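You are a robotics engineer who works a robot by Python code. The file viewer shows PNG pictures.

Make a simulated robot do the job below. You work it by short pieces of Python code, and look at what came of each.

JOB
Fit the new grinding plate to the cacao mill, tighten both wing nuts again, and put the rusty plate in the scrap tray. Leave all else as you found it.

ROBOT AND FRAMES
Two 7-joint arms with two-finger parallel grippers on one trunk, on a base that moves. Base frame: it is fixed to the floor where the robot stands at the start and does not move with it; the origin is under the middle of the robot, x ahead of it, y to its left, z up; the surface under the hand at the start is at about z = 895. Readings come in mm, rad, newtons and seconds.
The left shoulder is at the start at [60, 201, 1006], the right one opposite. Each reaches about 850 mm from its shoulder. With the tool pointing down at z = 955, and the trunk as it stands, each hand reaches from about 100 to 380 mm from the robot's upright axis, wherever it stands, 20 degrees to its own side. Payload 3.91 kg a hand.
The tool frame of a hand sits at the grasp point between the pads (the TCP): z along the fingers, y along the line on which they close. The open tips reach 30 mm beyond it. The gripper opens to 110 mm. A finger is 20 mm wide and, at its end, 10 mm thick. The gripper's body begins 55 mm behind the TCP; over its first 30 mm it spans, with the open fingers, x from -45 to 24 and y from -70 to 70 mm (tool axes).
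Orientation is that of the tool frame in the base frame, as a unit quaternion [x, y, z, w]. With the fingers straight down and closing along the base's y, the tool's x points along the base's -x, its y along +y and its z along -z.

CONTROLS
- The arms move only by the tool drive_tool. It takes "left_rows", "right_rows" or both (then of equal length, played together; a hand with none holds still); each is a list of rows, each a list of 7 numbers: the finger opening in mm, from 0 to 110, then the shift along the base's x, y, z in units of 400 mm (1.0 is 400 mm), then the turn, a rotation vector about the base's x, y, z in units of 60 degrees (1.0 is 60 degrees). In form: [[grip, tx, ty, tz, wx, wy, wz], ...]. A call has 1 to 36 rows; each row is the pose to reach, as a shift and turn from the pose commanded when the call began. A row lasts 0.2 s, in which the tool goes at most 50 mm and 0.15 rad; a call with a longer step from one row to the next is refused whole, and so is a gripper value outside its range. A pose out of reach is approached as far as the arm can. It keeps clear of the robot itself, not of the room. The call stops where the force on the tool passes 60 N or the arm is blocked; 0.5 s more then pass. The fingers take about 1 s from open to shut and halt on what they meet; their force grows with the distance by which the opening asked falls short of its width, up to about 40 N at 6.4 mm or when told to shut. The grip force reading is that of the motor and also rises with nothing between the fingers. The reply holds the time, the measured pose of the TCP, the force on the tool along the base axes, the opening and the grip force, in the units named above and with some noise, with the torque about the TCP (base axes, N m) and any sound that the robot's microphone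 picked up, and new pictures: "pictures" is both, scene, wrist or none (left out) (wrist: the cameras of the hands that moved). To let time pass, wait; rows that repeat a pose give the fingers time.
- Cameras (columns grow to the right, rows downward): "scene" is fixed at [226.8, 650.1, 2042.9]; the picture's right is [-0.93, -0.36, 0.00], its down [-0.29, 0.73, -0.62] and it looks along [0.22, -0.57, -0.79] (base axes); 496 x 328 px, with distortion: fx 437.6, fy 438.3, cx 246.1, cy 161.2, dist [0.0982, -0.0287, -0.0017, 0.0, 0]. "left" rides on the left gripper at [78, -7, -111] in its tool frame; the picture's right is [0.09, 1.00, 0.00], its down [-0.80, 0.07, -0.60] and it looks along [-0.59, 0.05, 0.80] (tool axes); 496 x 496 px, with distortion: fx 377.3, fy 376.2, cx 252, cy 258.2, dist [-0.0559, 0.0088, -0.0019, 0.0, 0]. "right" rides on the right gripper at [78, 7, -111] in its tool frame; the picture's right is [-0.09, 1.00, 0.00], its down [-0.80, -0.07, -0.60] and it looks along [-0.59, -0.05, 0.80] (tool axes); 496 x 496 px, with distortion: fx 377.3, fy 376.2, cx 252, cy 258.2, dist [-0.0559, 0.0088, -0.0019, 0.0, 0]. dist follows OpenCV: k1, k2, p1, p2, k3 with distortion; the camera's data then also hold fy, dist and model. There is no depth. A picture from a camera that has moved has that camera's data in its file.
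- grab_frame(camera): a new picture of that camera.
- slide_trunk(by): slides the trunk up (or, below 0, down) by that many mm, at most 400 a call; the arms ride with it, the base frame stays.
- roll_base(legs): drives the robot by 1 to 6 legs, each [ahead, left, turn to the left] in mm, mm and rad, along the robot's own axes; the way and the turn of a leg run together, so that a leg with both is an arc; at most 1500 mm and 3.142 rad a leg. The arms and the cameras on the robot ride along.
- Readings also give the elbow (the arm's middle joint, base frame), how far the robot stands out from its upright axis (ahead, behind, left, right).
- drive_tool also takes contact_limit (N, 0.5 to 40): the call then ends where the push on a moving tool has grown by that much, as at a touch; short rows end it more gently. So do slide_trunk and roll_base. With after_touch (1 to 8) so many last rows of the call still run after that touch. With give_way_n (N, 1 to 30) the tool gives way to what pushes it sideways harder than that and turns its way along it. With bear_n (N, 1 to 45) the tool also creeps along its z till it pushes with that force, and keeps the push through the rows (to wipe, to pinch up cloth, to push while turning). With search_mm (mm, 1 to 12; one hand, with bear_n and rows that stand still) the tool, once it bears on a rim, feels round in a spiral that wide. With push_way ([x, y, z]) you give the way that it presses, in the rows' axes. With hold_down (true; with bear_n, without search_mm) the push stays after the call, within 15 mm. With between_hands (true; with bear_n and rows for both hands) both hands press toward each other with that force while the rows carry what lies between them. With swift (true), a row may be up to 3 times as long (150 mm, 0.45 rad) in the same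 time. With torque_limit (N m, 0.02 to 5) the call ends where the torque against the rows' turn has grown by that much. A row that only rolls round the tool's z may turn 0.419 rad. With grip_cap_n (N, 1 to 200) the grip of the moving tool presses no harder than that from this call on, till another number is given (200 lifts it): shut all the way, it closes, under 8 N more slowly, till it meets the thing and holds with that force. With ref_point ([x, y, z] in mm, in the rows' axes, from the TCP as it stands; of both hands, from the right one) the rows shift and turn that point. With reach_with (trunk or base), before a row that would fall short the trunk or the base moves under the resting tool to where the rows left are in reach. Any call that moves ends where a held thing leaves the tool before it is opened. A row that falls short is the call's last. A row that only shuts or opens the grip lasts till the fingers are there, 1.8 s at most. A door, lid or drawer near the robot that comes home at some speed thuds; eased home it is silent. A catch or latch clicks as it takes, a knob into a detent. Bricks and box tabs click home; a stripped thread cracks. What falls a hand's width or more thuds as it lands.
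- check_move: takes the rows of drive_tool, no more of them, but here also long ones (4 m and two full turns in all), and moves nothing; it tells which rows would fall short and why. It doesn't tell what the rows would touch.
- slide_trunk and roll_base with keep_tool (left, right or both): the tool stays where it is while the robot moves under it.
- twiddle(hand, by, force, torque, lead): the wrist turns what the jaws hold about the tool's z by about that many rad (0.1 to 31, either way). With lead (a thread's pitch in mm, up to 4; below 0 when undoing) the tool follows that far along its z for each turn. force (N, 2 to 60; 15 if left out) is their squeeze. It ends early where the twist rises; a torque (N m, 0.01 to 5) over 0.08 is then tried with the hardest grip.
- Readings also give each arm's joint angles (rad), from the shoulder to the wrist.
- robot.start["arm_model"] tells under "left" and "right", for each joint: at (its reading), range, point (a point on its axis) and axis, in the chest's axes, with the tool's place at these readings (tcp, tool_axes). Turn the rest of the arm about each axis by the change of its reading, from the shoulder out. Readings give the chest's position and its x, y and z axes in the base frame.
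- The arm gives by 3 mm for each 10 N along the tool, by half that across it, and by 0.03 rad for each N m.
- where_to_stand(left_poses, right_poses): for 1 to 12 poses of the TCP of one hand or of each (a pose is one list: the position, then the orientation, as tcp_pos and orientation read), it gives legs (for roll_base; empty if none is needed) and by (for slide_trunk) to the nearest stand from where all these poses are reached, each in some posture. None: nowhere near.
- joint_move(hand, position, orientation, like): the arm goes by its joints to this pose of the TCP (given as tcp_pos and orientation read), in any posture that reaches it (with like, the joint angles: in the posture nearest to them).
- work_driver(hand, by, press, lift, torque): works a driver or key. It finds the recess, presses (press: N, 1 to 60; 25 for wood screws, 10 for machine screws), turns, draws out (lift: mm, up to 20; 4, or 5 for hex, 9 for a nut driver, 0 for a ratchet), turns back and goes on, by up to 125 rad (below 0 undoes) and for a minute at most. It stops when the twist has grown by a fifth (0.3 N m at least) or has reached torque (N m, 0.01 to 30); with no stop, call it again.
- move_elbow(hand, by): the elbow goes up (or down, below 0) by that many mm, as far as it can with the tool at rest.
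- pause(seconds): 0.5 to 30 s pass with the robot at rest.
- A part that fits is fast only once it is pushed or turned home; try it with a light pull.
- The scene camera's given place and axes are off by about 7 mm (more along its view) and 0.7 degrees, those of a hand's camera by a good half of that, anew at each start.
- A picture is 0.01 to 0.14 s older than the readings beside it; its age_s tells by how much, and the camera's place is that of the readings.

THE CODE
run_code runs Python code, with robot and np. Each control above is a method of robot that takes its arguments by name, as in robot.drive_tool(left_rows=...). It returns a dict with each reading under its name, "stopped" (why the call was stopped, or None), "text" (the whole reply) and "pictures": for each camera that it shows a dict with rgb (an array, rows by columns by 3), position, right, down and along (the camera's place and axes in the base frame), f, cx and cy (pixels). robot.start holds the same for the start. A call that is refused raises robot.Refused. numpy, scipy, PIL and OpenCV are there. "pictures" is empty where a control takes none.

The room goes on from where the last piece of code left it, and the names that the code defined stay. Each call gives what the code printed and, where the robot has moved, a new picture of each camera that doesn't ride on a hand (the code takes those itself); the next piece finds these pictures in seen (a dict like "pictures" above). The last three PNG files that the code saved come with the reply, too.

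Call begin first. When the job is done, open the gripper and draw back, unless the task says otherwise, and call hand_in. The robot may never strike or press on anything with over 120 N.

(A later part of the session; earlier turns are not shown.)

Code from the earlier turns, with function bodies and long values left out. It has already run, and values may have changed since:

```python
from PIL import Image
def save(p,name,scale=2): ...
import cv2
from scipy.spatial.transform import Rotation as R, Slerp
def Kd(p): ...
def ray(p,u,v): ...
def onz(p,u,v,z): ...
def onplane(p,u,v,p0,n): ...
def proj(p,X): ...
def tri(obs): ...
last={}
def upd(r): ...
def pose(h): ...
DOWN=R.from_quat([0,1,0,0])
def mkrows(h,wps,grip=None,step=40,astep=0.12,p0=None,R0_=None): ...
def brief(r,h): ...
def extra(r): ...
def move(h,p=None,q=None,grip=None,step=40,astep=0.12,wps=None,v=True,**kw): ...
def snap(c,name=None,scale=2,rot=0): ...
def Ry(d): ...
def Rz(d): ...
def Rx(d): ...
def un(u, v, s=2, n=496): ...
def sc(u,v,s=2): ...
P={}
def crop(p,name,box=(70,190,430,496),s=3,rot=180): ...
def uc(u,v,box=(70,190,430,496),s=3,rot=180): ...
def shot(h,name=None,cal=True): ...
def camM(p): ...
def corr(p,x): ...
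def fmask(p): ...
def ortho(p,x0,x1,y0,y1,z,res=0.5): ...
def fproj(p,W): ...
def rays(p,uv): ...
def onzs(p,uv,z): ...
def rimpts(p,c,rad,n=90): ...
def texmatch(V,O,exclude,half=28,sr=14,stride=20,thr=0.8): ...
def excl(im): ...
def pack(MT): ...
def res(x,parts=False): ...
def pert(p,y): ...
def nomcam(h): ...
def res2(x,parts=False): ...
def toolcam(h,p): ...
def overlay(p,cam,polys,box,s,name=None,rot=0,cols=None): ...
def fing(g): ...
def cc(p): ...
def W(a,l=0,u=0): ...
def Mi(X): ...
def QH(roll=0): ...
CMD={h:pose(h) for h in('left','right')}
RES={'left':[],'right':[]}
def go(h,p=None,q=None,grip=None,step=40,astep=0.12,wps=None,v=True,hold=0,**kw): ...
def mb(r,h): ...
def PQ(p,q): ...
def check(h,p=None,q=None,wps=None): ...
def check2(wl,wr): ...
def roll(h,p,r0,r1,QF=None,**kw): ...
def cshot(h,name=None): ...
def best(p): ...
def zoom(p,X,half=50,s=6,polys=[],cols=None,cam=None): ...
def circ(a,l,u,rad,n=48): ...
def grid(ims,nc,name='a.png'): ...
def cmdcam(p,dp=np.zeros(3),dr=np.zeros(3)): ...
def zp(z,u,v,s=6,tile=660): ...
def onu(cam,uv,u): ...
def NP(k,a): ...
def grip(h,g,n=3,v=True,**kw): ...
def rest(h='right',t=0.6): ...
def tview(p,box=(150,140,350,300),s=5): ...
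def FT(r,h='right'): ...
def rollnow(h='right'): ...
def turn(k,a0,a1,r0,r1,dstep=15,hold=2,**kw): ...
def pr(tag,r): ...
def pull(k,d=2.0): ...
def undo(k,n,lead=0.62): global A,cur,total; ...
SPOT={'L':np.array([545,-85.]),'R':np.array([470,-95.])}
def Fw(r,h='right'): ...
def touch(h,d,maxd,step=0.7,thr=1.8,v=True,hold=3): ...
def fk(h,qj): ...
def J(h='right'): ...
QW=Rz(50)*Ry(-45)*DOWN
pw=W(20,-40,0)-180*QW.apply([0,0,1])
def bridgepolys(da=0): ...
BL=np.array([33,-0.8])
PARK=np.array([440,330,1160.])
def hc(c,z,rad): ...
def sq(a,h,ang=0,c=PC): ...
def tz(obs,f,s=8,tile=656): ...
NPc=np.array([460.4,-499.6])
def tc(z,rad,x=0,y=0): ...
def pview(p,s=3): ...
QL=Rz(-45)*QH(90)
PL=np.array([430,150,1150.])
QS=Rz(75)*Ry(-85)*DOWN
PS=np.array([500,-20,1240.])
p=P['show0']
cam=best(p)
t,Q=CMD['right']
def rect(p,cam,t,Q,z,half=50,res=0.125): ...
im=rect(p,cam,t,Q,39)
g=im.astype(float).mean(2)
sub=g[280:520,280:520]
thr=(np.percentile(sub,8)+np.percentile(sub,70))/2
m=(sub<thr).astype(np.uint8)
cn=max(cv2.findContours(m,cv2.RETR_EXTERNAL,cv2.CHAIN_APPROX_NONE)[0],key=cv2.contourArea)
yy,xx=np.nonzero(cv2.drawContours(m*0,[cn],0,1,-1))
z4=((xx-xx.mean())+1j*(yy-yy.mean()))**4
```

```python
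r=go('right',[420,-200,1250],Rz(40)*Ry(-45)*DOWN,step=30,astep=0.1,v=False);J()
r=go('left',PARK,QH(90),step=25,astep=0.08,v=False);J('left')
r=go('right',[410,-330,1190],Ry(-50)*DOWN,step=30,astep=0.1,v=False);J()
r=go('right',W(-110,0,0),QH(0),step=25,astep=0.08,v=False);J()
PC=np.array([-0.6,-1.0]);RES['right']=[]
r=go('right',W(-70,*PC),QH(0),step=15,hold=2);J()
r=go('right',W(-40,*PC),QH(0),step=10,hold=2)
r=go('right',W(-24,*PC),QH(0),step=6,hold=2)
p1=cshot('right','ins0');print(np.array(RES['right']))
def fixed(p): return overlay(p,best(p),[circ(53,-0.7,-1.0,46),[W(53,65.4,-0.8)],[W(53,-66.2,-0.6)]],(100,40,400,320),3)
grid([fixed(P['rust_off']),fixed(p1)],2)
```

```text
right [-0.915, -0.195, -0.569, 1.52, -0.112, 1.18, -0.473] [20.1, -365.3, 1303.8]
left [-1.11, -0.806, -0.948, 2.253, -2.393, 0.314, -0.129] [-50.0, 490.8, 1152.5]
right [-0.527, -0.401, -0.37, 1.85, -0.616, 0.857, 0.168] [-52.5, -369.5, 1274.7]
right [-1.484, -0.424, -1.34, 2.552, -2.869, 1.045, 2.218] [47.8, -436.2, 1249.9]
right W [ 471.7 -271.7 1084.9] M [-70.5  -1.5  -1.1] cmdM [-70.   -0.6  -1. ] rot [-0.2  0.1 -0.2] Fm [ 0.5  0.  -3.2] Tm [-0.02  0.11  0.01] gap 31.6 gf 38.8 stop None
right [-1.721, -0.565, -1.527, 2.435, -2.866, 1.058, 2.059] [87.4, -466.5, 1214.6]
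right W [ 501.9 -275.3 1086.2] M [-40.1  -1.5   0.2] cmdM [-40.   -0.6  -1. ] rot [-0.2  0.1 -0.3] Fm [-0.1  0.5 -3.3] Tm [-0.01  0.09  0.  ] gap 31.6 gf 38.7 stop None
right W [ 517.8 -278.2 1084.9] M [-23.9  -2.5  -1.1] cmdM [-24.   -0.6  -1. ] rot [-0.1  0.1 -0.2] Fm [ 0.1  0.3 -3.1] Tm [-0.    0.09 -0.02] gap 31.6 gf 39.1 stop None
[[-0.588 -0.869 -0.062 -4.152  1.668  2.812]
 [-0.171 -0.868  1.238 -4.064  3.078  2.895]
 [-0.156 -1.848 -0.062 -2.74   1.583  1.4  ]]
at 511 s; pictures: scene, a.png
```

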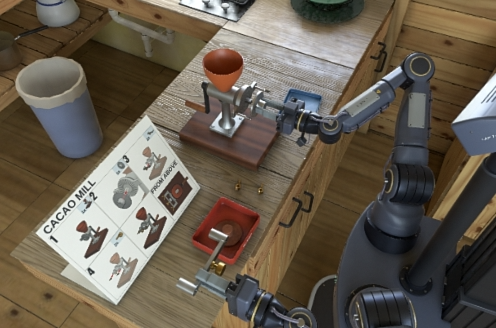

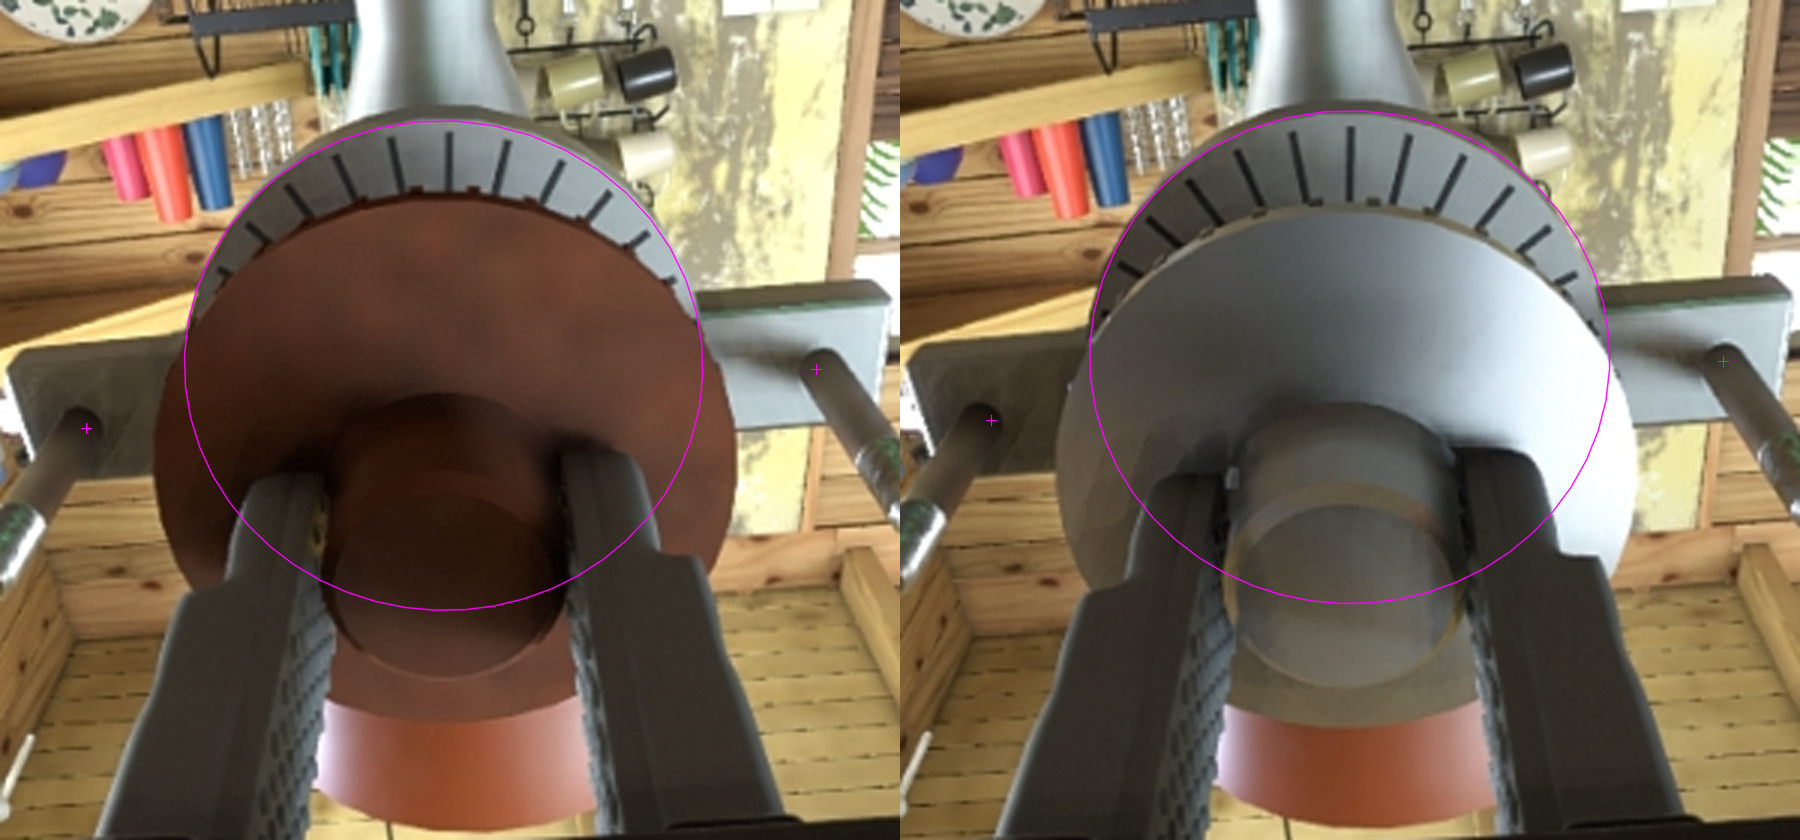

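```python
check('right',W(16,*PC),QH(0))
def shift(pa,pb,box,sr=8):
    x0,y0,x1,y1=box;U=4
    f=lambda p:cv2.resize(cv2.cvtColor(p['rgb'],cv2.COLOR_RGB2GRAY).astype(np.float32),None,fx=U,fy=U,interpolation=cv2.INTER_CUBIC)
    a,b=f(pa),f(pb)
    c=cv2.matchTemplate(b[(y0-sr)*U:(y1+sr)*U,(x0-sr)*U:(x1+sr)*U],a[y0*U:y1*U,x0*U:x1*U],cv2.TM_CCOEFF_NORMED)
    ky,kx=np.unravel_index(c.argmax(),c.shape);return np.array([kx/U-sr,ky/U-sr]),round(float(c.max()),2)
boxes={'earR':(102,155,150,195),'earL':(350,135,396,180),'fixed':(210,76,290,100),'bg1':(110,45,175,110),'bg2':(300,30,380,110)}
for ref in ('sh0','rust_off'):
    print(ref,{k:shift(P[ref],P['ins0'],b) for k,b in boxes.items()})
tcm=toolcam('right',P['ins0'])
for d in ([0,0,1],[1,0,0],[0,1,0]): print(d,fproj(tcm,np.array([0,0,77.])+d)-fproj(tcm,[0,0,77.]))
```

```text
1 every row is in reach
sh0 {'earR': (array([-1.25,  1.75]), 0.95), 'earL': (array([-0.25,  2.  ]), 0.99), 'fixed': (array([-0.5 ,  2.25]), 0.89), 'bg1': (array([-2.25,  0.75]), 0.99), 'bg2': (array([-2.25,  0.25]), 0.98)}
rust_off {'earR': (array([ 0. , -1.5]), 0.99), 'earL': (array([ 0.5, -1.5]), 0.99), 'fixed': (array([ 0.25, -1.75]), 0.96), 'bg1': (array([-1.  , -1.25]), 0.99), 'bg2': (array([-0.75, -1.25]), 0.99)}
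[0, 0, 1] [[ 0.01  -0.749]]
[1, 0, 0] [[-0.17  -1.761]]
[0, 1, 0] [[ 1.871 -0.152]]
at 511 s; pictures: scene
```

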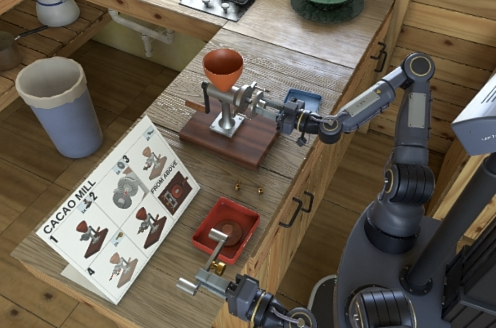

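```python
PC=np.array([-1.1,-0.9])
r=go('right',W(-12,*PC),QH(0),step=4,hold=3);F0,T0=FT(r)
for a in (-9,-7.5,-6,-4.5,-3,-1,2,5,8,10,11.5,13,14,15):
    r=go('right',W(a,*PC),QH(0),step=1.5,hold=3,v=False);F,Tq=pr(a,r)
    if np.linalg.norm(F-F0)>6 or r['stopped']:break
p1=cshot('right','ins1');grid([fixed(P['rust_grip']),fixed(p1)],2)
```

```text
right W [ 529.9 -279.1 1085.8] M [-11.8  -1.9  -0.2] cmdM [-12.   -1.1  -0.9] rot [-0.1  0.1 -0.2] Fm [ 0.6 -0.2 -3.4] Tm [ 0.01  0.1  -0.01] gap 31.6 gf 38.5 stop None
-9 a -8.6 roll -0.2 [ 0.  -0.  -3.5] [-0.01  0.1   0.03] 31.6  
-7.5 a -7.1 roll -0.2 [-0.1 -0.3 -3.4] [-0.    0.11  0.01] 31.6  
-6 a -5.2 roll -0.3 [-0.4 -0.3 -3.6] [0.03 0.09 0.  ] 31.6  
-4.5 a -5.9 roll -0.3 [ 0.5  0.3 -3. ] [-0.    0.1  -0.04] 31.6  
-3 a -2.8 roll -0.1 [-0.2  0.2 -3. ] [ 0.03  0.08 -0.01] 31.6  
-1 a -1.6 roll -0.1 [-0.1  0.1 -3. ] [-0.01  0.05  0.03] 31.6  
2 a 1.9 roll -0.2 [-0.1 -0.  -3.3] [-0.03  0.12 -0.02] 31.6  
5 a 4.2 roll -0.3 [ 0.6  0.2 -3. ] [-0.    0.09  0.02] 31.6  
8 a 8.6 roll -0.1 [-0.3  0.1 -3.2] [-0.01  0.11 -0.01] 31.6  
10 a 9.0 roll -0.2 [ 0.2 -0.1 -3.4] [ 0.01  0.11 -0.03] 31.6  
11.5 a 10.8 roll -0.0 [ 0.3  0.2 -3. ] [0.02 0.11 0.03] 31.6  
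13 a 11.9 roll -0.1 [ 0.1  0.2 -2.8] [-0.    0.11 -0.02] 31.6  
14 a 12.1 roll -0.1 [-3.  -0.6 -2.7] [-0.02 -0.01  0.01] 31.6  
15 a 12.1 roll -0.2 [-3.8  0.4 -3.1] [-0.01 -0.05 -0.05] 31.6
at 526 s; pictures: scene, a.png
```

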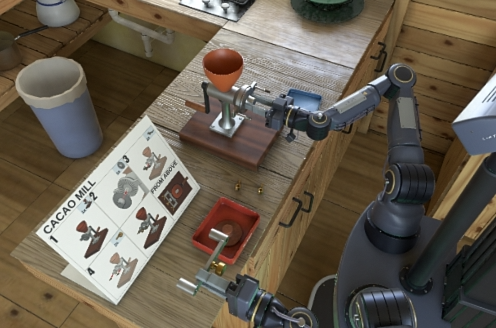

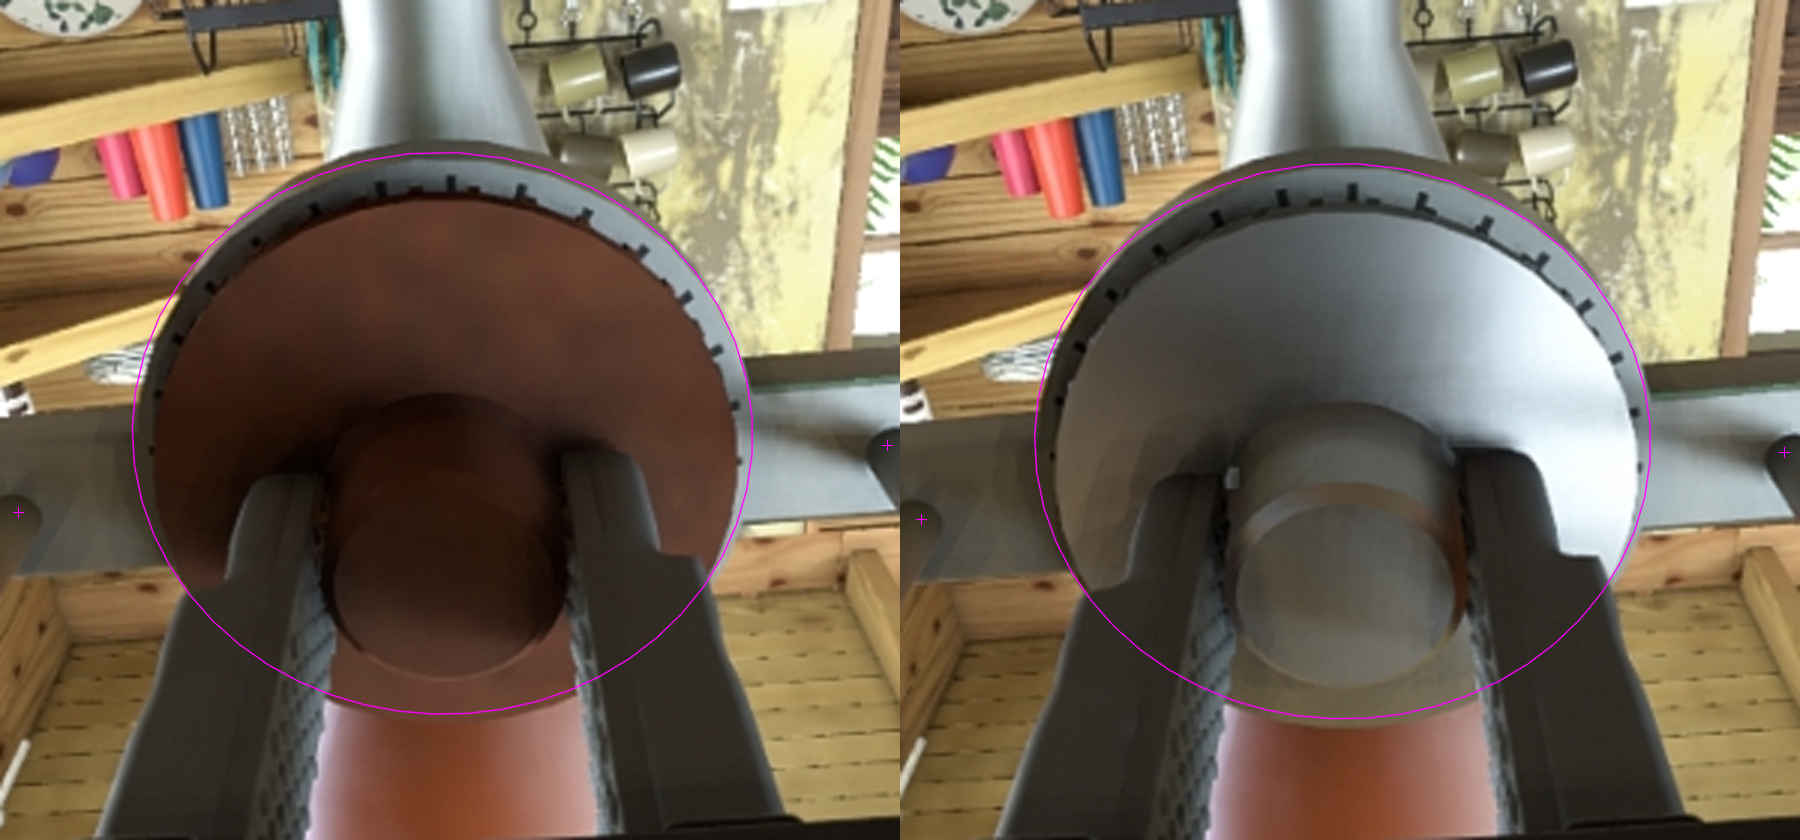

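```python
for a in (16,17):
    r=go('right',W(a,*PC),QH(0),step=1.5,hold=3,v=False);F,Tq=pr(a,r)
r=go('right',W(14,*PC),QH(0),step=1.5,hold=3,v=False);F,Tq=pr(14,r)
r=grip('right',36,3);r=grip('right',52,3)
p1=cshot('right','new_rel')
r=go('right',W(-15,*PC),QH(0),step=6,v=False)
r=go('right',W(-50,0,0),QH(0),step=15,hold=2);J()
p2=cshot('right','h1')
f=lambda p:overlay(p,best(p),[],(130,50,370,270),3)
grid([f(P['rust_open']),f(p1),f(P['h0']),f(p2)],2)
```

```text
16 a 12.2 roll -0.1 [-6.2 -0.2 -3.6] [ 0.01 -0.12  0.09] 31.6  
17 a 12.2 roll -0.1 [-9.  -0.3 -3.4] [ 0.03 -0.06  0.22] 31.6  
14 a 12.2 roll -0.2 [-3.6 -0.5 -2.8] [-0.02  0.03 -0.1 ] 31.6  
right W [ 555.2 -280.  1084.5] M [13.4  0.2 -1.5] cmdM [14.  -1.1 -0.9] rot [-0.2 -0.  -0.2] Fm [-1.7 -0.5 -1.2] Tm [ 0.01  0.   -0.02] gap 35.8 gf 0.1 stop None
right W [ 555.4 -280.2 1084.6] M [13.6  0.1 -1.4] cmdM [14.  -1.1 -0.9] rot [-0.1 -0.  -0.2] Fm [-0.2 -0.2  0.4] Tm [-0.02 -0.01 -0.02] gap 51.9 gf 0.0 stop None
right W [ 491.9 -271.7 1086.8] M [-50.4   0.9   0.8] cmdM [-50.  -0.   0.] rot [-0.  -0.  -0.2] Fm [-0.6 -0.4 -0.2] Tm [ 0.01 -0.01  0.  ] gap 51.9 gf 0.0 stop None
right [-1.836, -0.953, -1.443, 2.374, -2.815, 1.169, 1.625] [130.9, -516.7, 1104.4]
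at 535 s; pictures: scene, a.png
```

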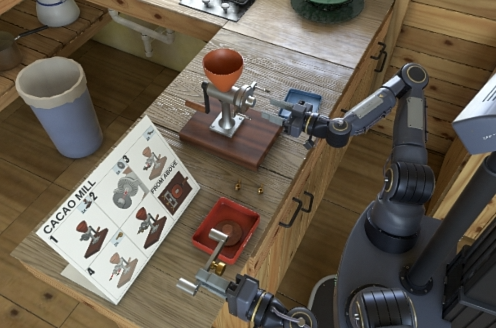

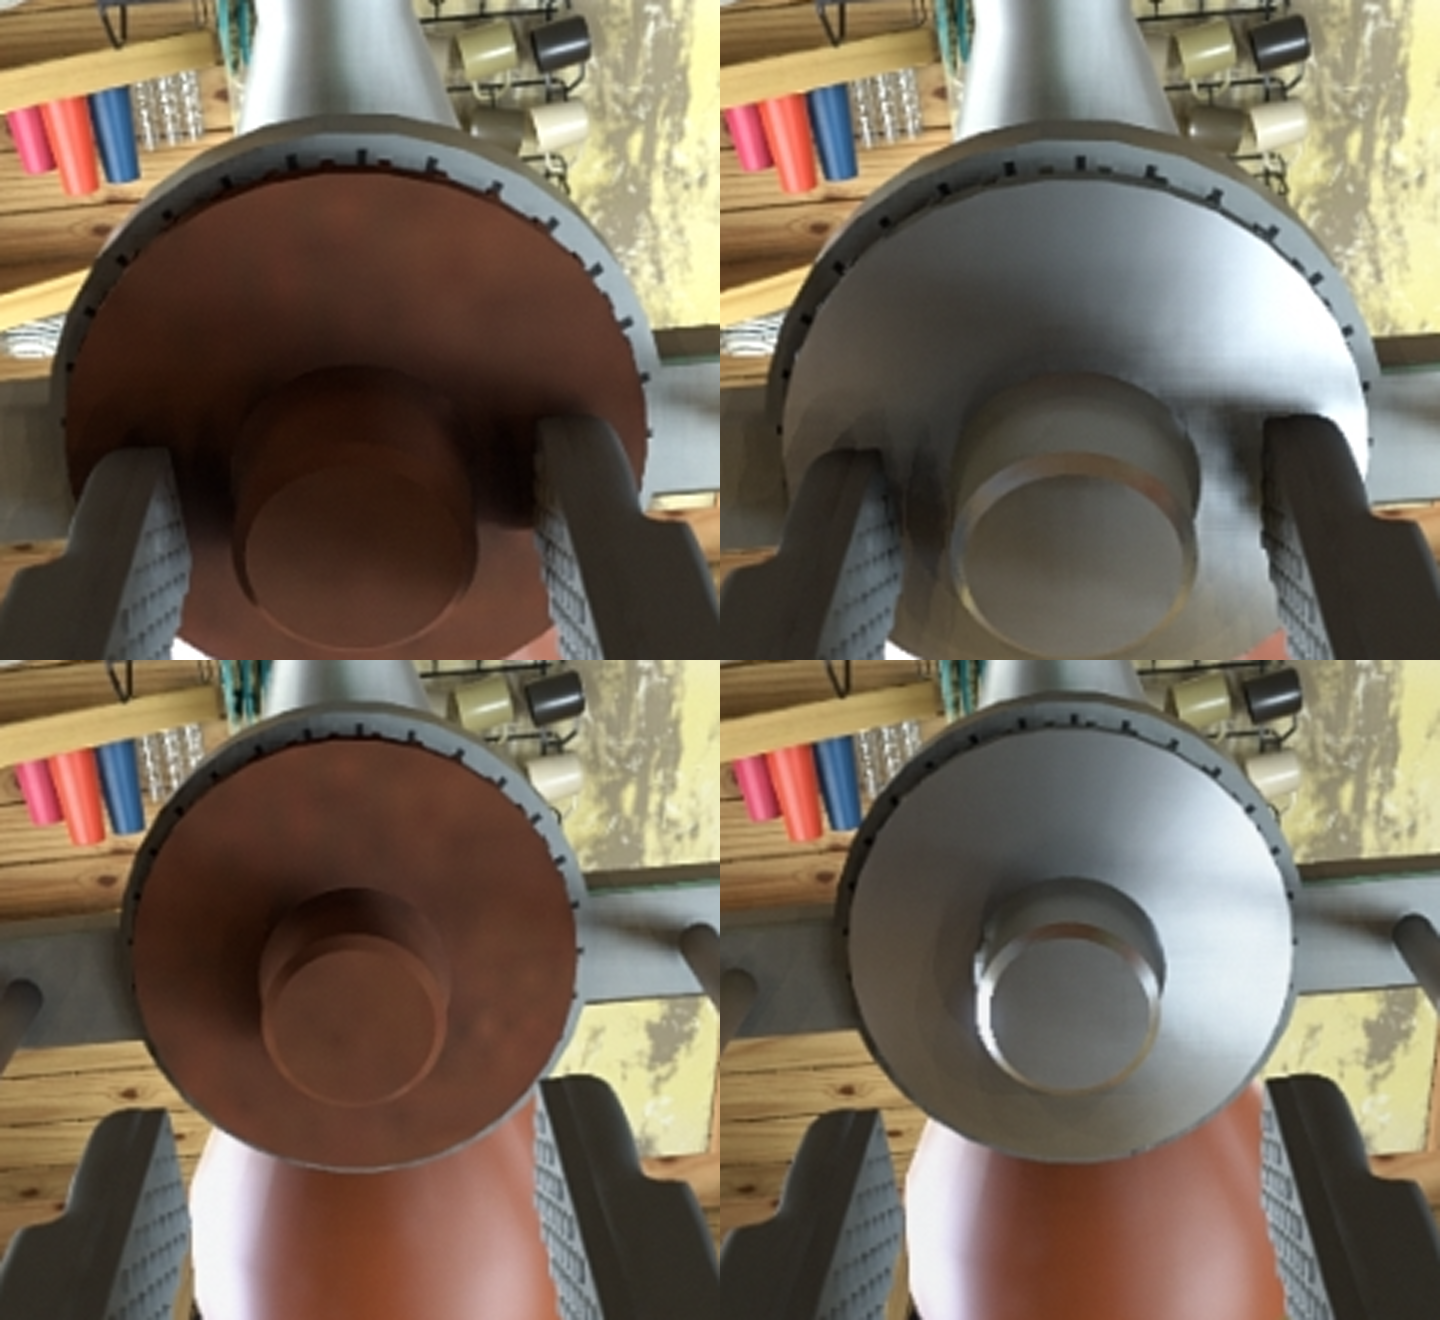

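```python
r=go('right',W(-100,0,0),QH(0),step=20,v=False);J()
check('right',[390,-310,1270],Ry(-70)*DOWN)
r=go('right',[390,-310,1270],Ry(-70)*DOWN,step=30,astep=0.08);J()
j0=np.array(last['right_joint angles']);j1=np.array([-0.1,-0.35,0.1,1.6,-0.4,1.0,0])
for t in np.linspace(0,1,7):
    Pp,Q=fk('right',j0+(j1-j0)*t);print('  elbow',Pp[3].round(),'wrist',Pp[5].round(),'tcp',Pp[7].round(),'z',Q.apply([0,0,1]).round(2))
```

```text
right [-1.716, -0.909, -1.309, 2.525, -2.738, 1.227, 1.656] [98.1, -518.8, 1113.9]
2 every row is in reach
right W [ 389.8 -310.2 1270.7] M [-147.2  -49.6  184.7] cmdM [-147.   -49.4  184. ] rot [-6.9 20.3 -1.1] Fm [ 0.7  0.6 -0.1] Tm [ 0.    0.   -0.01] gap 51.9 gf 0.0 stop None
right [-1.365, -0.728, -0.459, 1.906, -1.37, 1.206, 0.688] [13.6, -496.6, 1169.9]
  elbow [  14. -493. 1169.] wrist [ 196. -308. 1342.] tcp [ 388. -307. 1272.] z [ 0.94  0.   -0.34]
  elbow [ -25. -470. 1192.] wrist [ 184. -310. 1361.] tcp [ 373. -316. 1280.] z [ 0.92 -0.03 -0.39]
  elbow [ -53. -441. 1216.] wrist [ 179. -307. 1378.] tcp [ 363. -316. 1288.] z [ 0.9  -0.04 -0.44]
  elbow [ -69. -408. 1240.] wrist [ 181. -301. 1392.] tcp [ 361. -311. 1293.] z [ 0.87 -0.05 -0.48]
  elbow [ -75. -375. 1263.] wrist [ 192. -295. 1404.] tcp [ 367. -304. 1297.] z [ 0.85 -0.04 -0.52]
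  elbow [ -69. -344. 1284.] wrist [ 210. -293. 1412.] tcp [ 380. -297. 1297.] z [ 0.83 -0.02 -0.56]
  elbow [ -56. -319. 1302.] wrist [ 234. -296. 1415.] tcp [ 400. -294. 1294.] z [ 0.81  0.01 -0.59]
at 538 s; pictures: scene
```

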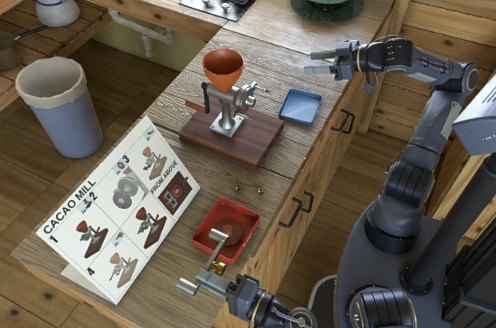

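```python
def home():
    j1=[-0.1,-0.35,0.1,1.6,-0.4,1.0,0]
    Pp,Q=fk('right',j1)
    r=upd(robot.joint_move(hand='right',position=[float(x) for x in Pp[7]],orientation=[float(x) for x in Q.as_quat()],like=j1))
    CMD['right']=(Pp[7],Q);RES['right']=[];mb(r,'right');J()
home()
r=go('right',pw,QW,grip=110,hold=1);J()
check('left',wps=[(W(-120,200,20),QH(90)),(W(-115,*BL),QH(90)),(W(-5,*BL),QH(90))])
RES['left']=[]
r=go('left',wps=[(W(-120,200,20),QH(90)),(W(-115,*BL),QH(90))],step=25,hold=1);J('left')
r=go('left',W(-85,*BL),QH(90),step=10,hold=1)
r=go('left',W(-66,*BL),QH(90),step=4,hold=3);J('left')
print(np.array(RES['left']))
P['bon']=cshot('left');P['bonR']=cshot('right')
f=lambda p:overlay(p,best(p),[],(170,40,350,250),4)
grid([f(P['boff']),f(P['bon'])],2,'a.png')
f=lambda p:overlay(p,best(p),[],(190,20,430,200),4,rot=180)
grid([f(P['boffR']),f(P['bonR'])],2,'b.png')
```

```text
right W [ 399.5 -294.4 1294.5] M [-139.4  -32.7  208.5] cmdM [-138.7  -32.5  208.3] rot [-8.1 35.6 -6.9] Fm [ 0.1 -0.3 -0.3] Tm [-0.02 -0.    0.01] gap 51.9 gf 0.2 stop None
right [-0.108, -0.354, 0.105, 1.604, -0.417, 1.002, 0.016] [-55.9, -325.4, 1302.1]
right W [ 474.1 -417.9 1212.9] M [ -50.5 -146.4  126.9] cmdM [ -49.5 -146.6  127.3] rot [-53.9  41.  -22.1] Fm [ 0.5 -1.   0. ] Tm [-0.    0.01  0.05] gap 109.9 gf 0.0 stop None
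right [0.03, 0.297, -0.778, 0.956, 0.756, 1.731, -1.51] [158.5, -315.9, 1312.1]
8 every row is in reach
left W [ 431.4 -233.1 1087.7] M [-115.1   31.9    1.7] cmdM [-115.    33.    -0.8] rot [ 0.3 -0.2 90.1] Fm [-0.4  0.2 -2.4] Tm [0.03 0.05 0.02] gap 19.4 gf 38.4 stop None
left [-1.545, 1.025, -0.524, 1.627, -1.733, 0.948, 0.81] [67.4, -10.0, 1274.3]
left W [ 461.3 -235.6 1087. ] M [-85.1  33.1   1. ] cmdM [-85.   33.   -0.8] rot [ 0.3 -0.2 90.1] Fm [-0.3  1.  -1.9] Tm [0.06 0.07 0.01] gap 19.4 gf 38.4 stop None
left W [ 479.2 -238.  1086.5] M [-67.1  32.8   0.5] cmdM [-66.   33.   -0.8] rot [ 0.3 -0.2 90.1] Fm [ 0.3 -0.1 -2.4] Tm [ 0.06  0.07 -0.02] gap 19.4 gf 39.2 stop None
left [-1.443, 1.073, -0.541, 1.52, -1.78, 0.878, 0.803] [99.5, -19.7, 1260.9]
[[-0.247 -1.028  2.538  1.058  0.938 -4.701]
 [-0.13   0.073  1.838  1.058  0.938 -4.701]
 [-1.093 -0.046  1.338  1.058  0.938 -4.701]]
at 555 s; pictures: scene, a.png, b.png
```

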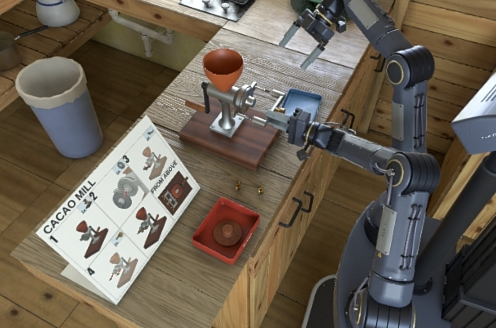

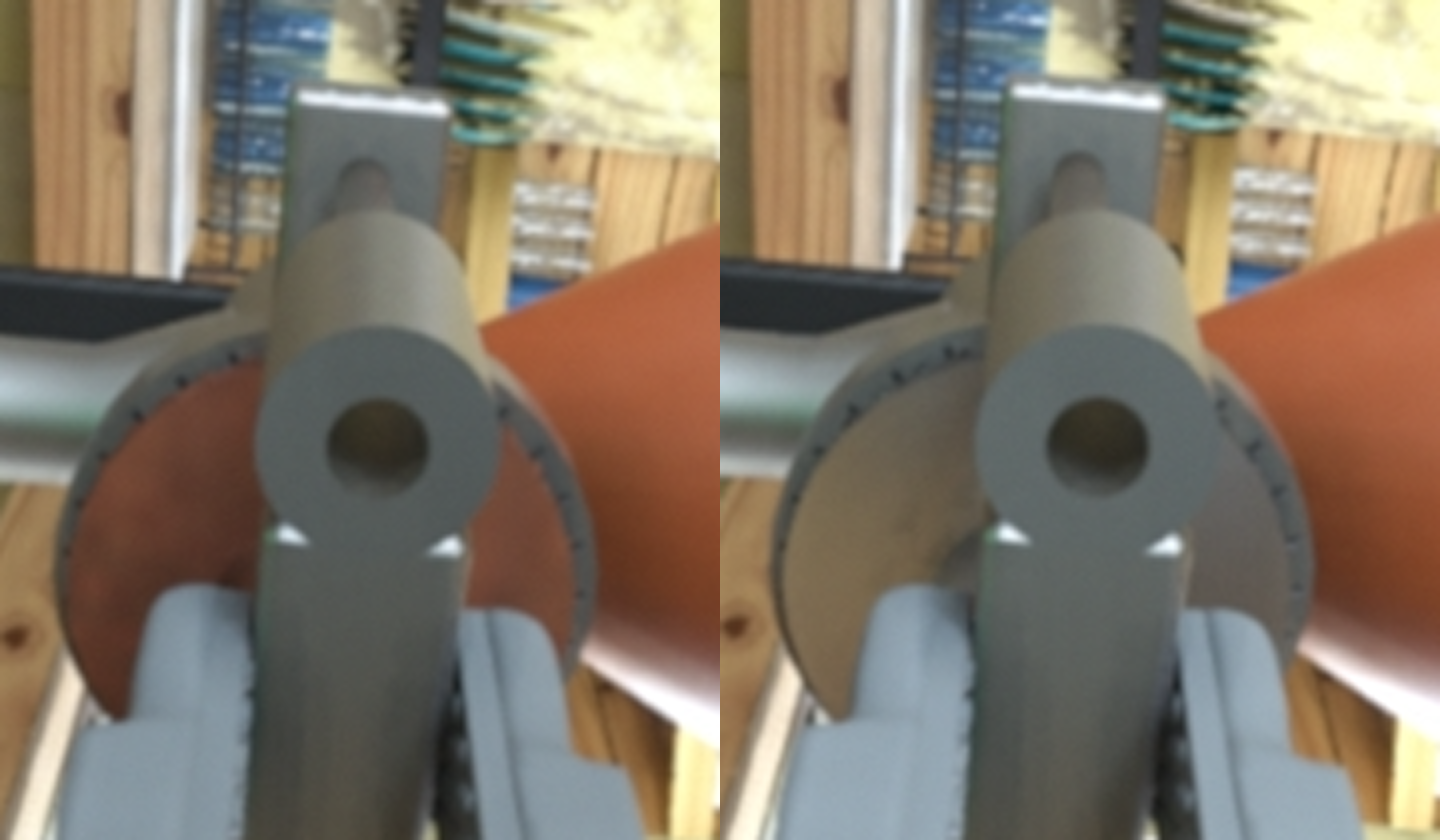

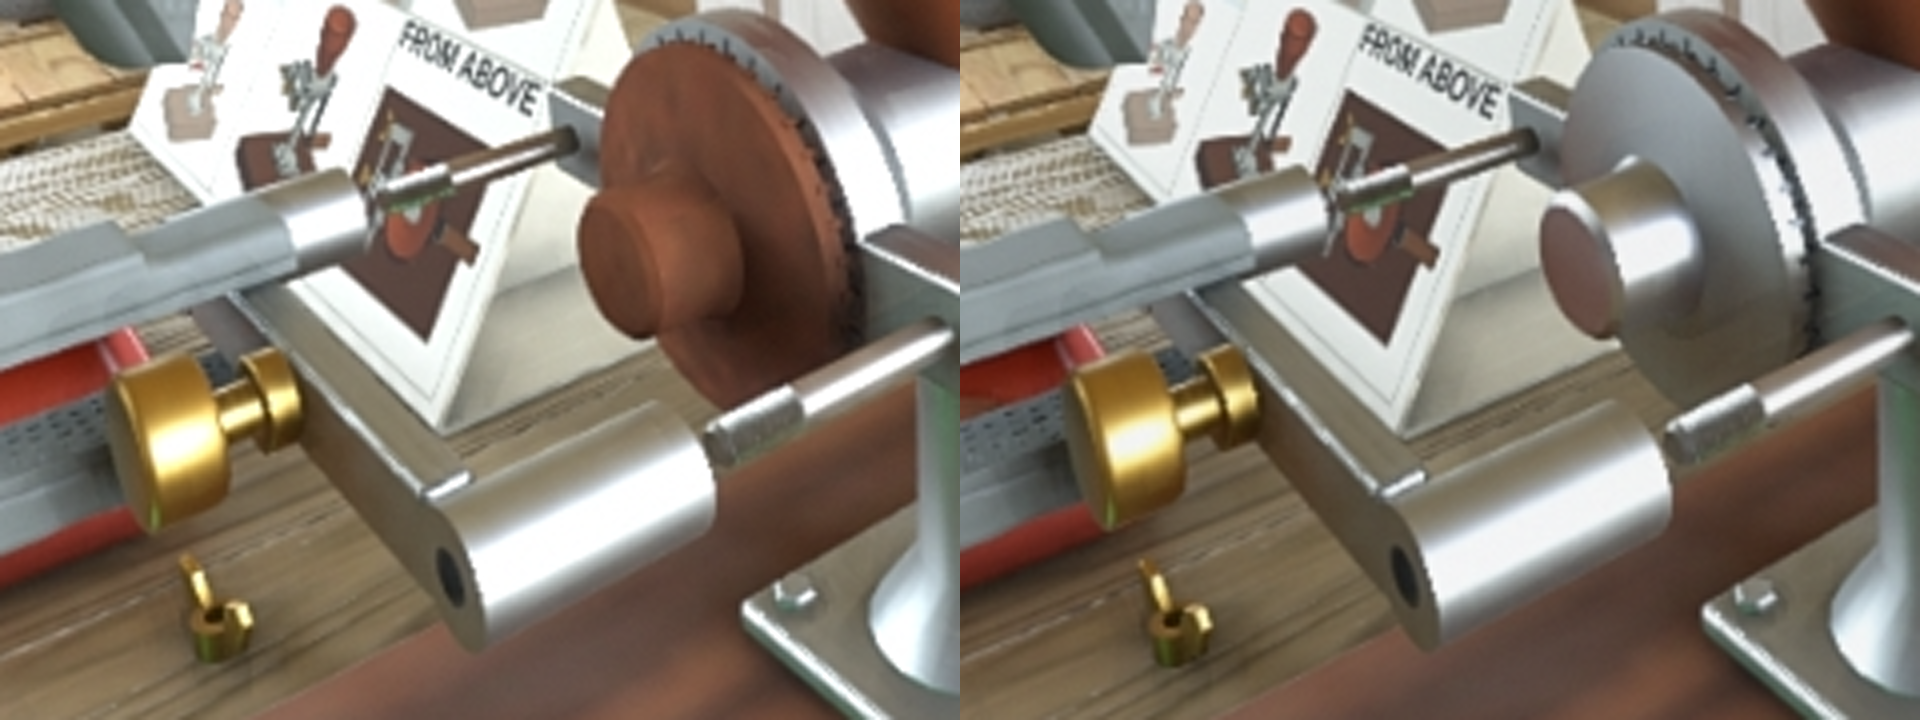

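```python
bx={'ear':(241,58,285,88),'bg':(180,42,235,100),'bg2':(290,42,340,100),'rimL':(180,130,225,180),'sleeve':(240,125,290,175)}
print({k:shift(P['boff'],P['bon'],b) for k,b in bx.items()})
tl=toolcam('left',P['bon'])
for d in ([0,0,1],[1,0,0],[0,1,0]): print(d,fproj(tl,np.array([33,0,119.])+d)-fproj(tl,[33,0,119.]))
QB=R.from_rotvec([0,0,.005])*QH(90)
BL2=BL+[0.7,-0.6]
r=go('left',W(-66,*BL2),QB,step=4,hold=3)
P['bon']=cshot('left')
print({k:shift(P['boff'],P['bon'],b) for k,b in bx.items()})
```

```text
{'ear': (array([-1.25, -1.75]), 0.98), 'bg': (array([-0.25, -3.25]), 0.99), 'bg2': (array([ 0.25, -3.5 ]), 0.96), 'rimL': (array([-1.5 , -1.75]), 0.91), 'sleeve': (array([ 0.  , -0.25]), 0.99)}
[0, 0, 1] [[-0.019 -0.371]]
[1, 0, 0] [[ 0.168 -1.856]]
[0, 1, 0] [[1.747 0.165]]
left W [ 479.6 -237.5 1086. ] M [-66.7  33.4   0. ] cmdM [-66.   33.7  -1.4] rot [-0.3  0.2 89.6] Fm [ 0.3  0.1 -2.1] Tm [0.08 0.06 0.  ] gap 19.4 gf 38.7 stop None
{'ear': (array([-0.75,  1.25]), 0.99), 'bg': (array([-1.  ,  0.25]), 0.99), 'bg2': (array([-1. ,  0.5]), 0.95), 'rimL': (array([-1.25,  0.75]), 0.92), 'sleeve': (array([ 0.  , -0.25]), 0.99)}
at 556 s; pictures: scene
```

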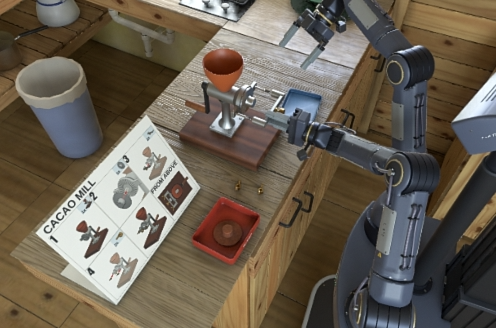

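```python
F0,_=FT(upd(robot.pause(seconds=0.6)),'left')
for a in (-60,-58,-56,-54,-51,-46,-40,-32,-24,-16,-10,-7,-5.5,-4,-3,-2):
    r=go('left',W(a,*BL2),QB,step=2,hold=3,v=False);F,Tq=FT(r,'left');print(a,Mi(r['left_tcp_pos']).round(1),F.round(1),Tq.round(2),r['stopped'])
    if np.linalg.norm(F-F0)>6 or r['stopped']:break
P['bin']=cshot('left');P['binR']=cshot('right')
f=lambda p:overlay(p,best(p),[],(170,40,350,250),4)
grid([f(P['bgrip']),f(P['bin'])],2,'a.png')
f=lambda p:overlay(p,best(p),[],(160,20,380,200),4,rot=180)
grid([f(P['bgripR']),f(P['binR'])],2,'b.png')
```

```text
-60 [-60.   33.8   0.4] [ 0.1  0.1 -2.2] [0.1  0.09 0.03] None
-58 [-58.4  34.1  -0.3] [-0.1  0.3 -2.4] [ 0.06  0.07 -0.02] None
-56 [-55.4  34.1  -0.1] [ 0.4 -0.2 -2.2] [0.02 0.04 0.03] None
-54 [-54.3  34.8  -0.3] [ 0.5  0.1 -2.3] [0.1  0.01 0.  ] None
-51 [-50.9  34.2  -0.9] [-0.1 -0.3 -2.5] [0.08 0.06 0.  ] None
-46 [-46.4  34.4  -0.2] [ 0.2  0.1 -2. ] [0.1  0.03 0.06] None
-40 [-40.1  33.4  -0.7] [-0.1 -0.1 -2.1] [0.08 0.05 0.  ] None
-32 [-30.6  34.1   0.1] [ 0.4 -0.2 -2.6] [ 0.08  0.09 -0.01] None
-24 [-23.3  34.   -0.5] [-0.  -0.2 -2.4] [0.07 0.02 0.05] None
-16 [-16.3  33.   -1.6] [ 0.1  0.2 -2. ] [0.1  0.05 0.04] None
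-10 [-11.7  33.4  -0.8] [-0.  -0.2 -2.6] [0.11 0.08 0.  ] None
-7 [-7.2 33.3 -0.7] [-0.  -0.2 -2.2] [0.09 0.07 0.01] None
-5.5 [-5.6 33.3 -0.1] [-0.3  0.3 -2.4] [0.08 0.08 0.  ] None
-4 [-5.4 33.  -0.6] [-1.6  0.5 -2. ] [0.1  0.05 0.08] None
-3 [-5.3 32.9 -0.3] [-4.5  0.2 -2.8] [ 0.08  0.05 -0.04] None
-2 [-5.4 33.  -0.5] [-6.1 -0.1 -1.6] [0.14 0.07 0.1 ] None
at 577 s; pictures: scene, a.png, b.png
```

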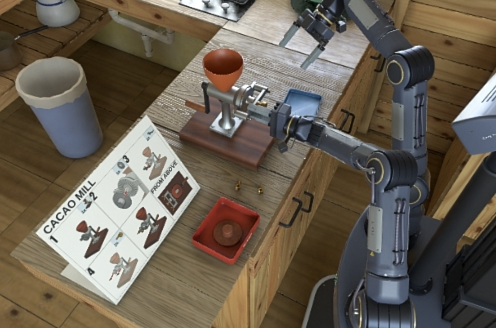

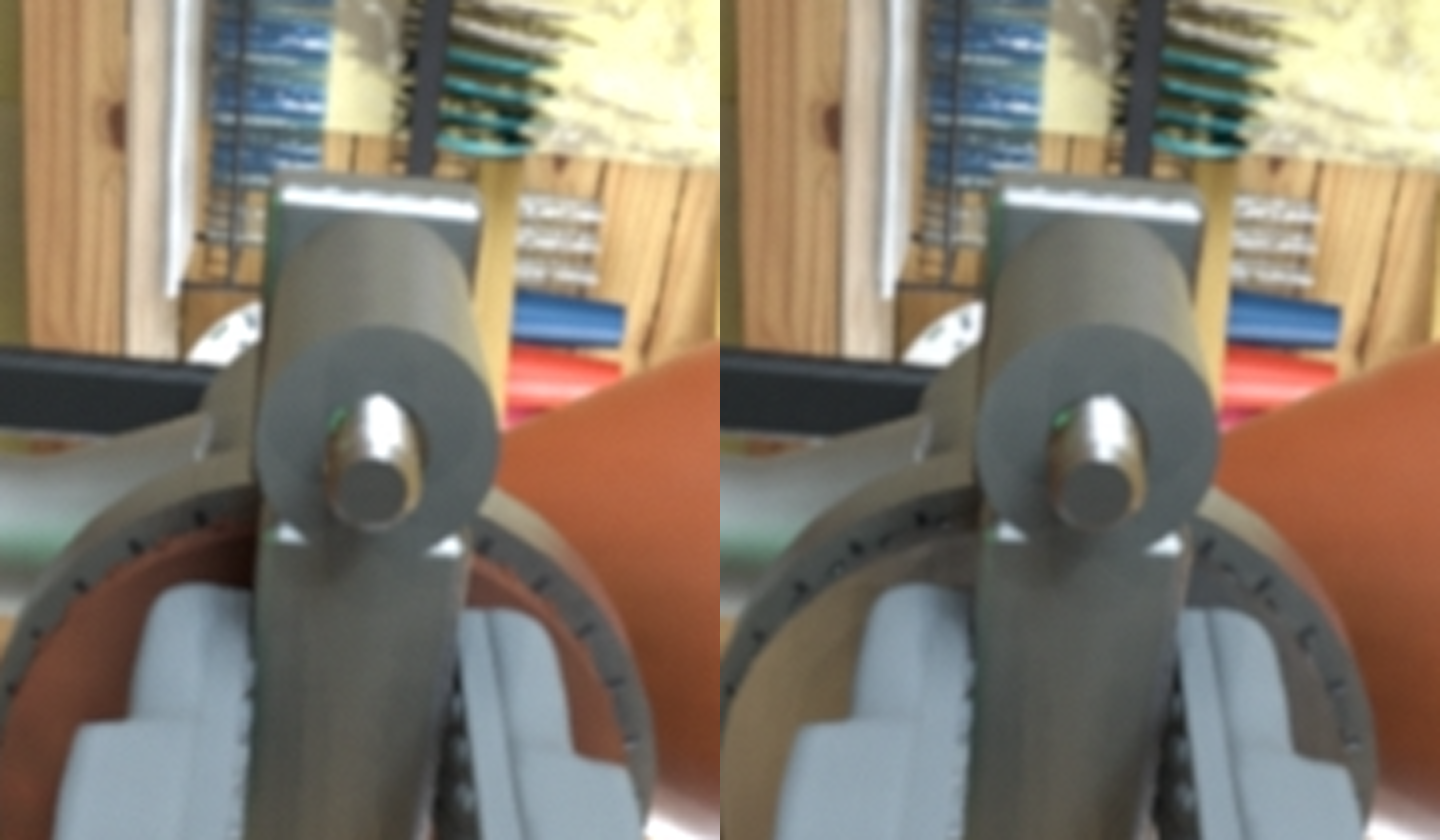

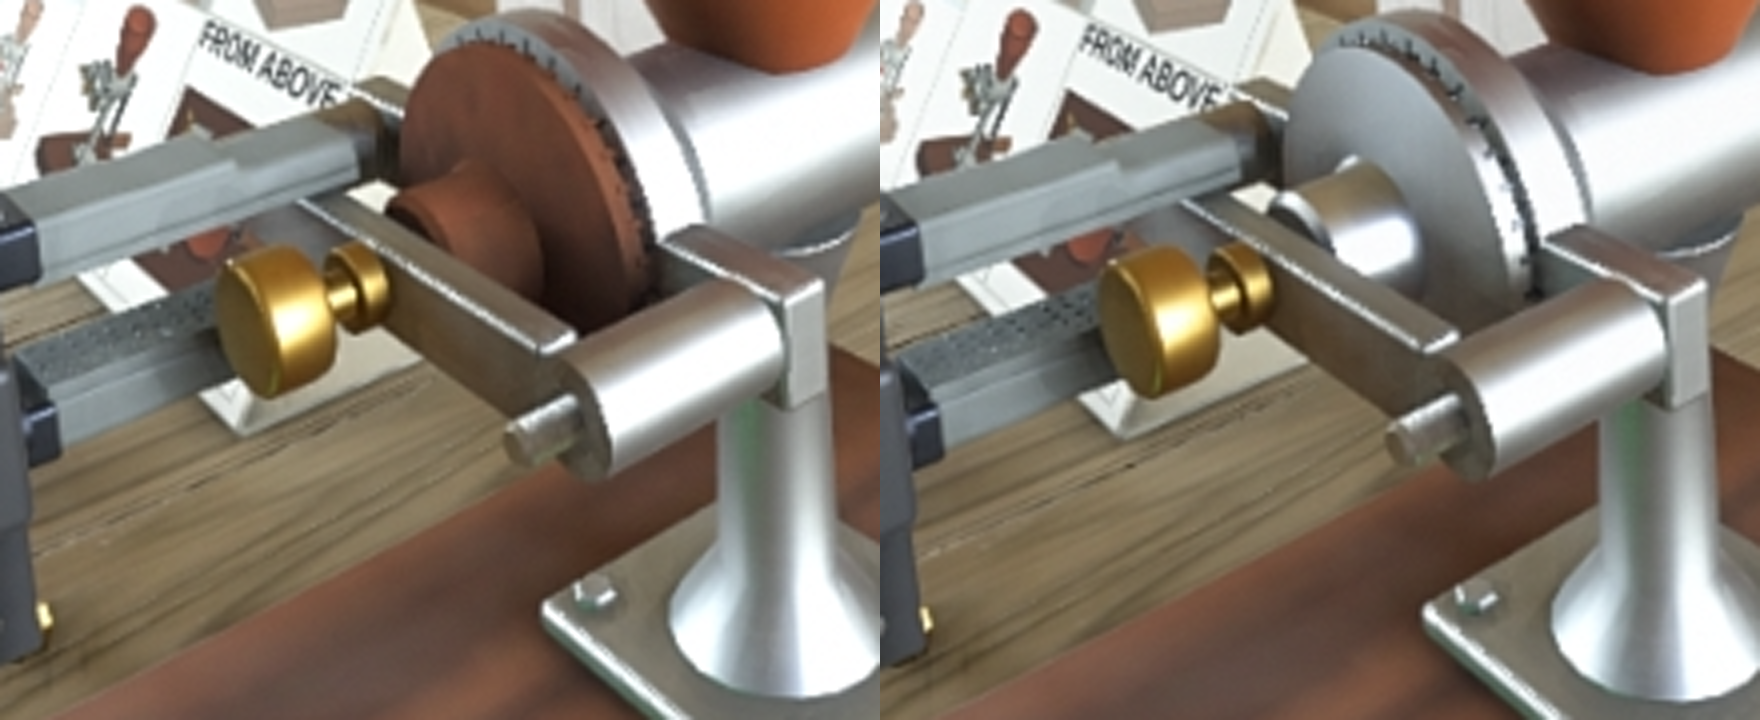

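```python
r=go('left',W(-4,*BL2),QB,step=2,hold=2,v=False)
r=grip('left',24,3);r=grip('left',44,3)
r=go('left',W(-40,*BL2),QB,step=7,v=False)
r=go('left',W(-115,*BL2),QH(90),step=25,v=False)
r=go('left',wps=[(W(-120,200,20),QH(90)),(PARK,QH(90))],step=35);J('left')
p=cshot('right');crop(p,'b.png')
r=go('right',[410,-330,1200],Ry(-40)*DOWN,grip=54,v=False);J()
r=go('right',[400,-250,1150],Ry(-15)*DOWN,v=False);J()
r=go('right',[450,-120,1060],DOWN,v=False);J()
r=go('right',[*SPOT['R'],985],DOWN,step=25,hold=1);J()
r=go('right',[*SPOT['R'],955],DOWN,step=10,hold=2)
p=cshot('right');grid([tview(P['Rdown_open'],s=4),overlay(p,best(p),[hc(SPOT['R'],906,8)],(150,140,350,300),4)],2)
```

```text
left W [ 540.6 -245.4 1085.6] M [-5.2 32.8 -0.4] cmdM [-4.  33.7 -1.4] rot [-0.4  0.2 89.8] Fm [-0.3  0.1 -0.7] Tm [-0.    0.03 -0.04] gap 24.5 gf 0.0 stop None
left W [ 540.8 -245.2 1085.4] M [-5.1 33.1 -0.6] cmdM [-4.  33.7 -1.4] rot [-0.3  0.3 89.9] Fm [ 0.  -0.1  0.1] Tm [ 0.02 -0.01  0.  ] gap 44.3 gf 0.0 stop None
left W [ 439.3  329.9 1161.1] M [-174.9  591.8   75.1] cmdM [-174.2  592.    74. ] rot [-0.1  0.2 89.8] Fm [0.3 0.1 0.5] Tm [0.03 0.01 0.04] gap 44.3 gf 0.1 stop None
left [-1.082, -0.77, -0.955, 2.258, -2.525, 0.3, 0.023] [-48.9, 480.8, 1162.7]
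right [-0.26, -0.279, -0.187, 1.693, -0.419, 1.038, 0.017] [-29.2, -333.2, 1304.9]
right [-0.288, -0.052, -0.04, 1.627, -0.407, 1.396, 0.239] [45.6, -322.1, 1322.5]
right [-0.38, 0.384, 0.031, 1.51, -0.342, 1.401, 0.496] [176.4, -263.4, 1318.2]
right W [469.8 -96.2 985.5] M [ -93.4  172.5 -100.5] cmdM [ -93.4  173.7 -101. ] rot [-5.5 90.  -5.2] Fm [-0.7 -0.1  0.1] Tm [-0.02  0.01  0.01] gap 54.4 gf 0.0 stop None
right [-0.363, 0.525, 0.017, 1.567, -0.356, 1.204, 0.534] [217.4, -244.7, 1303.9]
right W [470.3 -95.2 955.1] M [ -93.1  173.5 -130.9] cmdM [ -93.4  173.7 -131. ] rot [-5.4 90.1 -5.2] Fm [-0.   0.1 -0.4] Tm [0.02 0.02 0.02] gap 54.4 gf 0.0 stop None
at 598 s; pictures: scene, b.png, a.png
```

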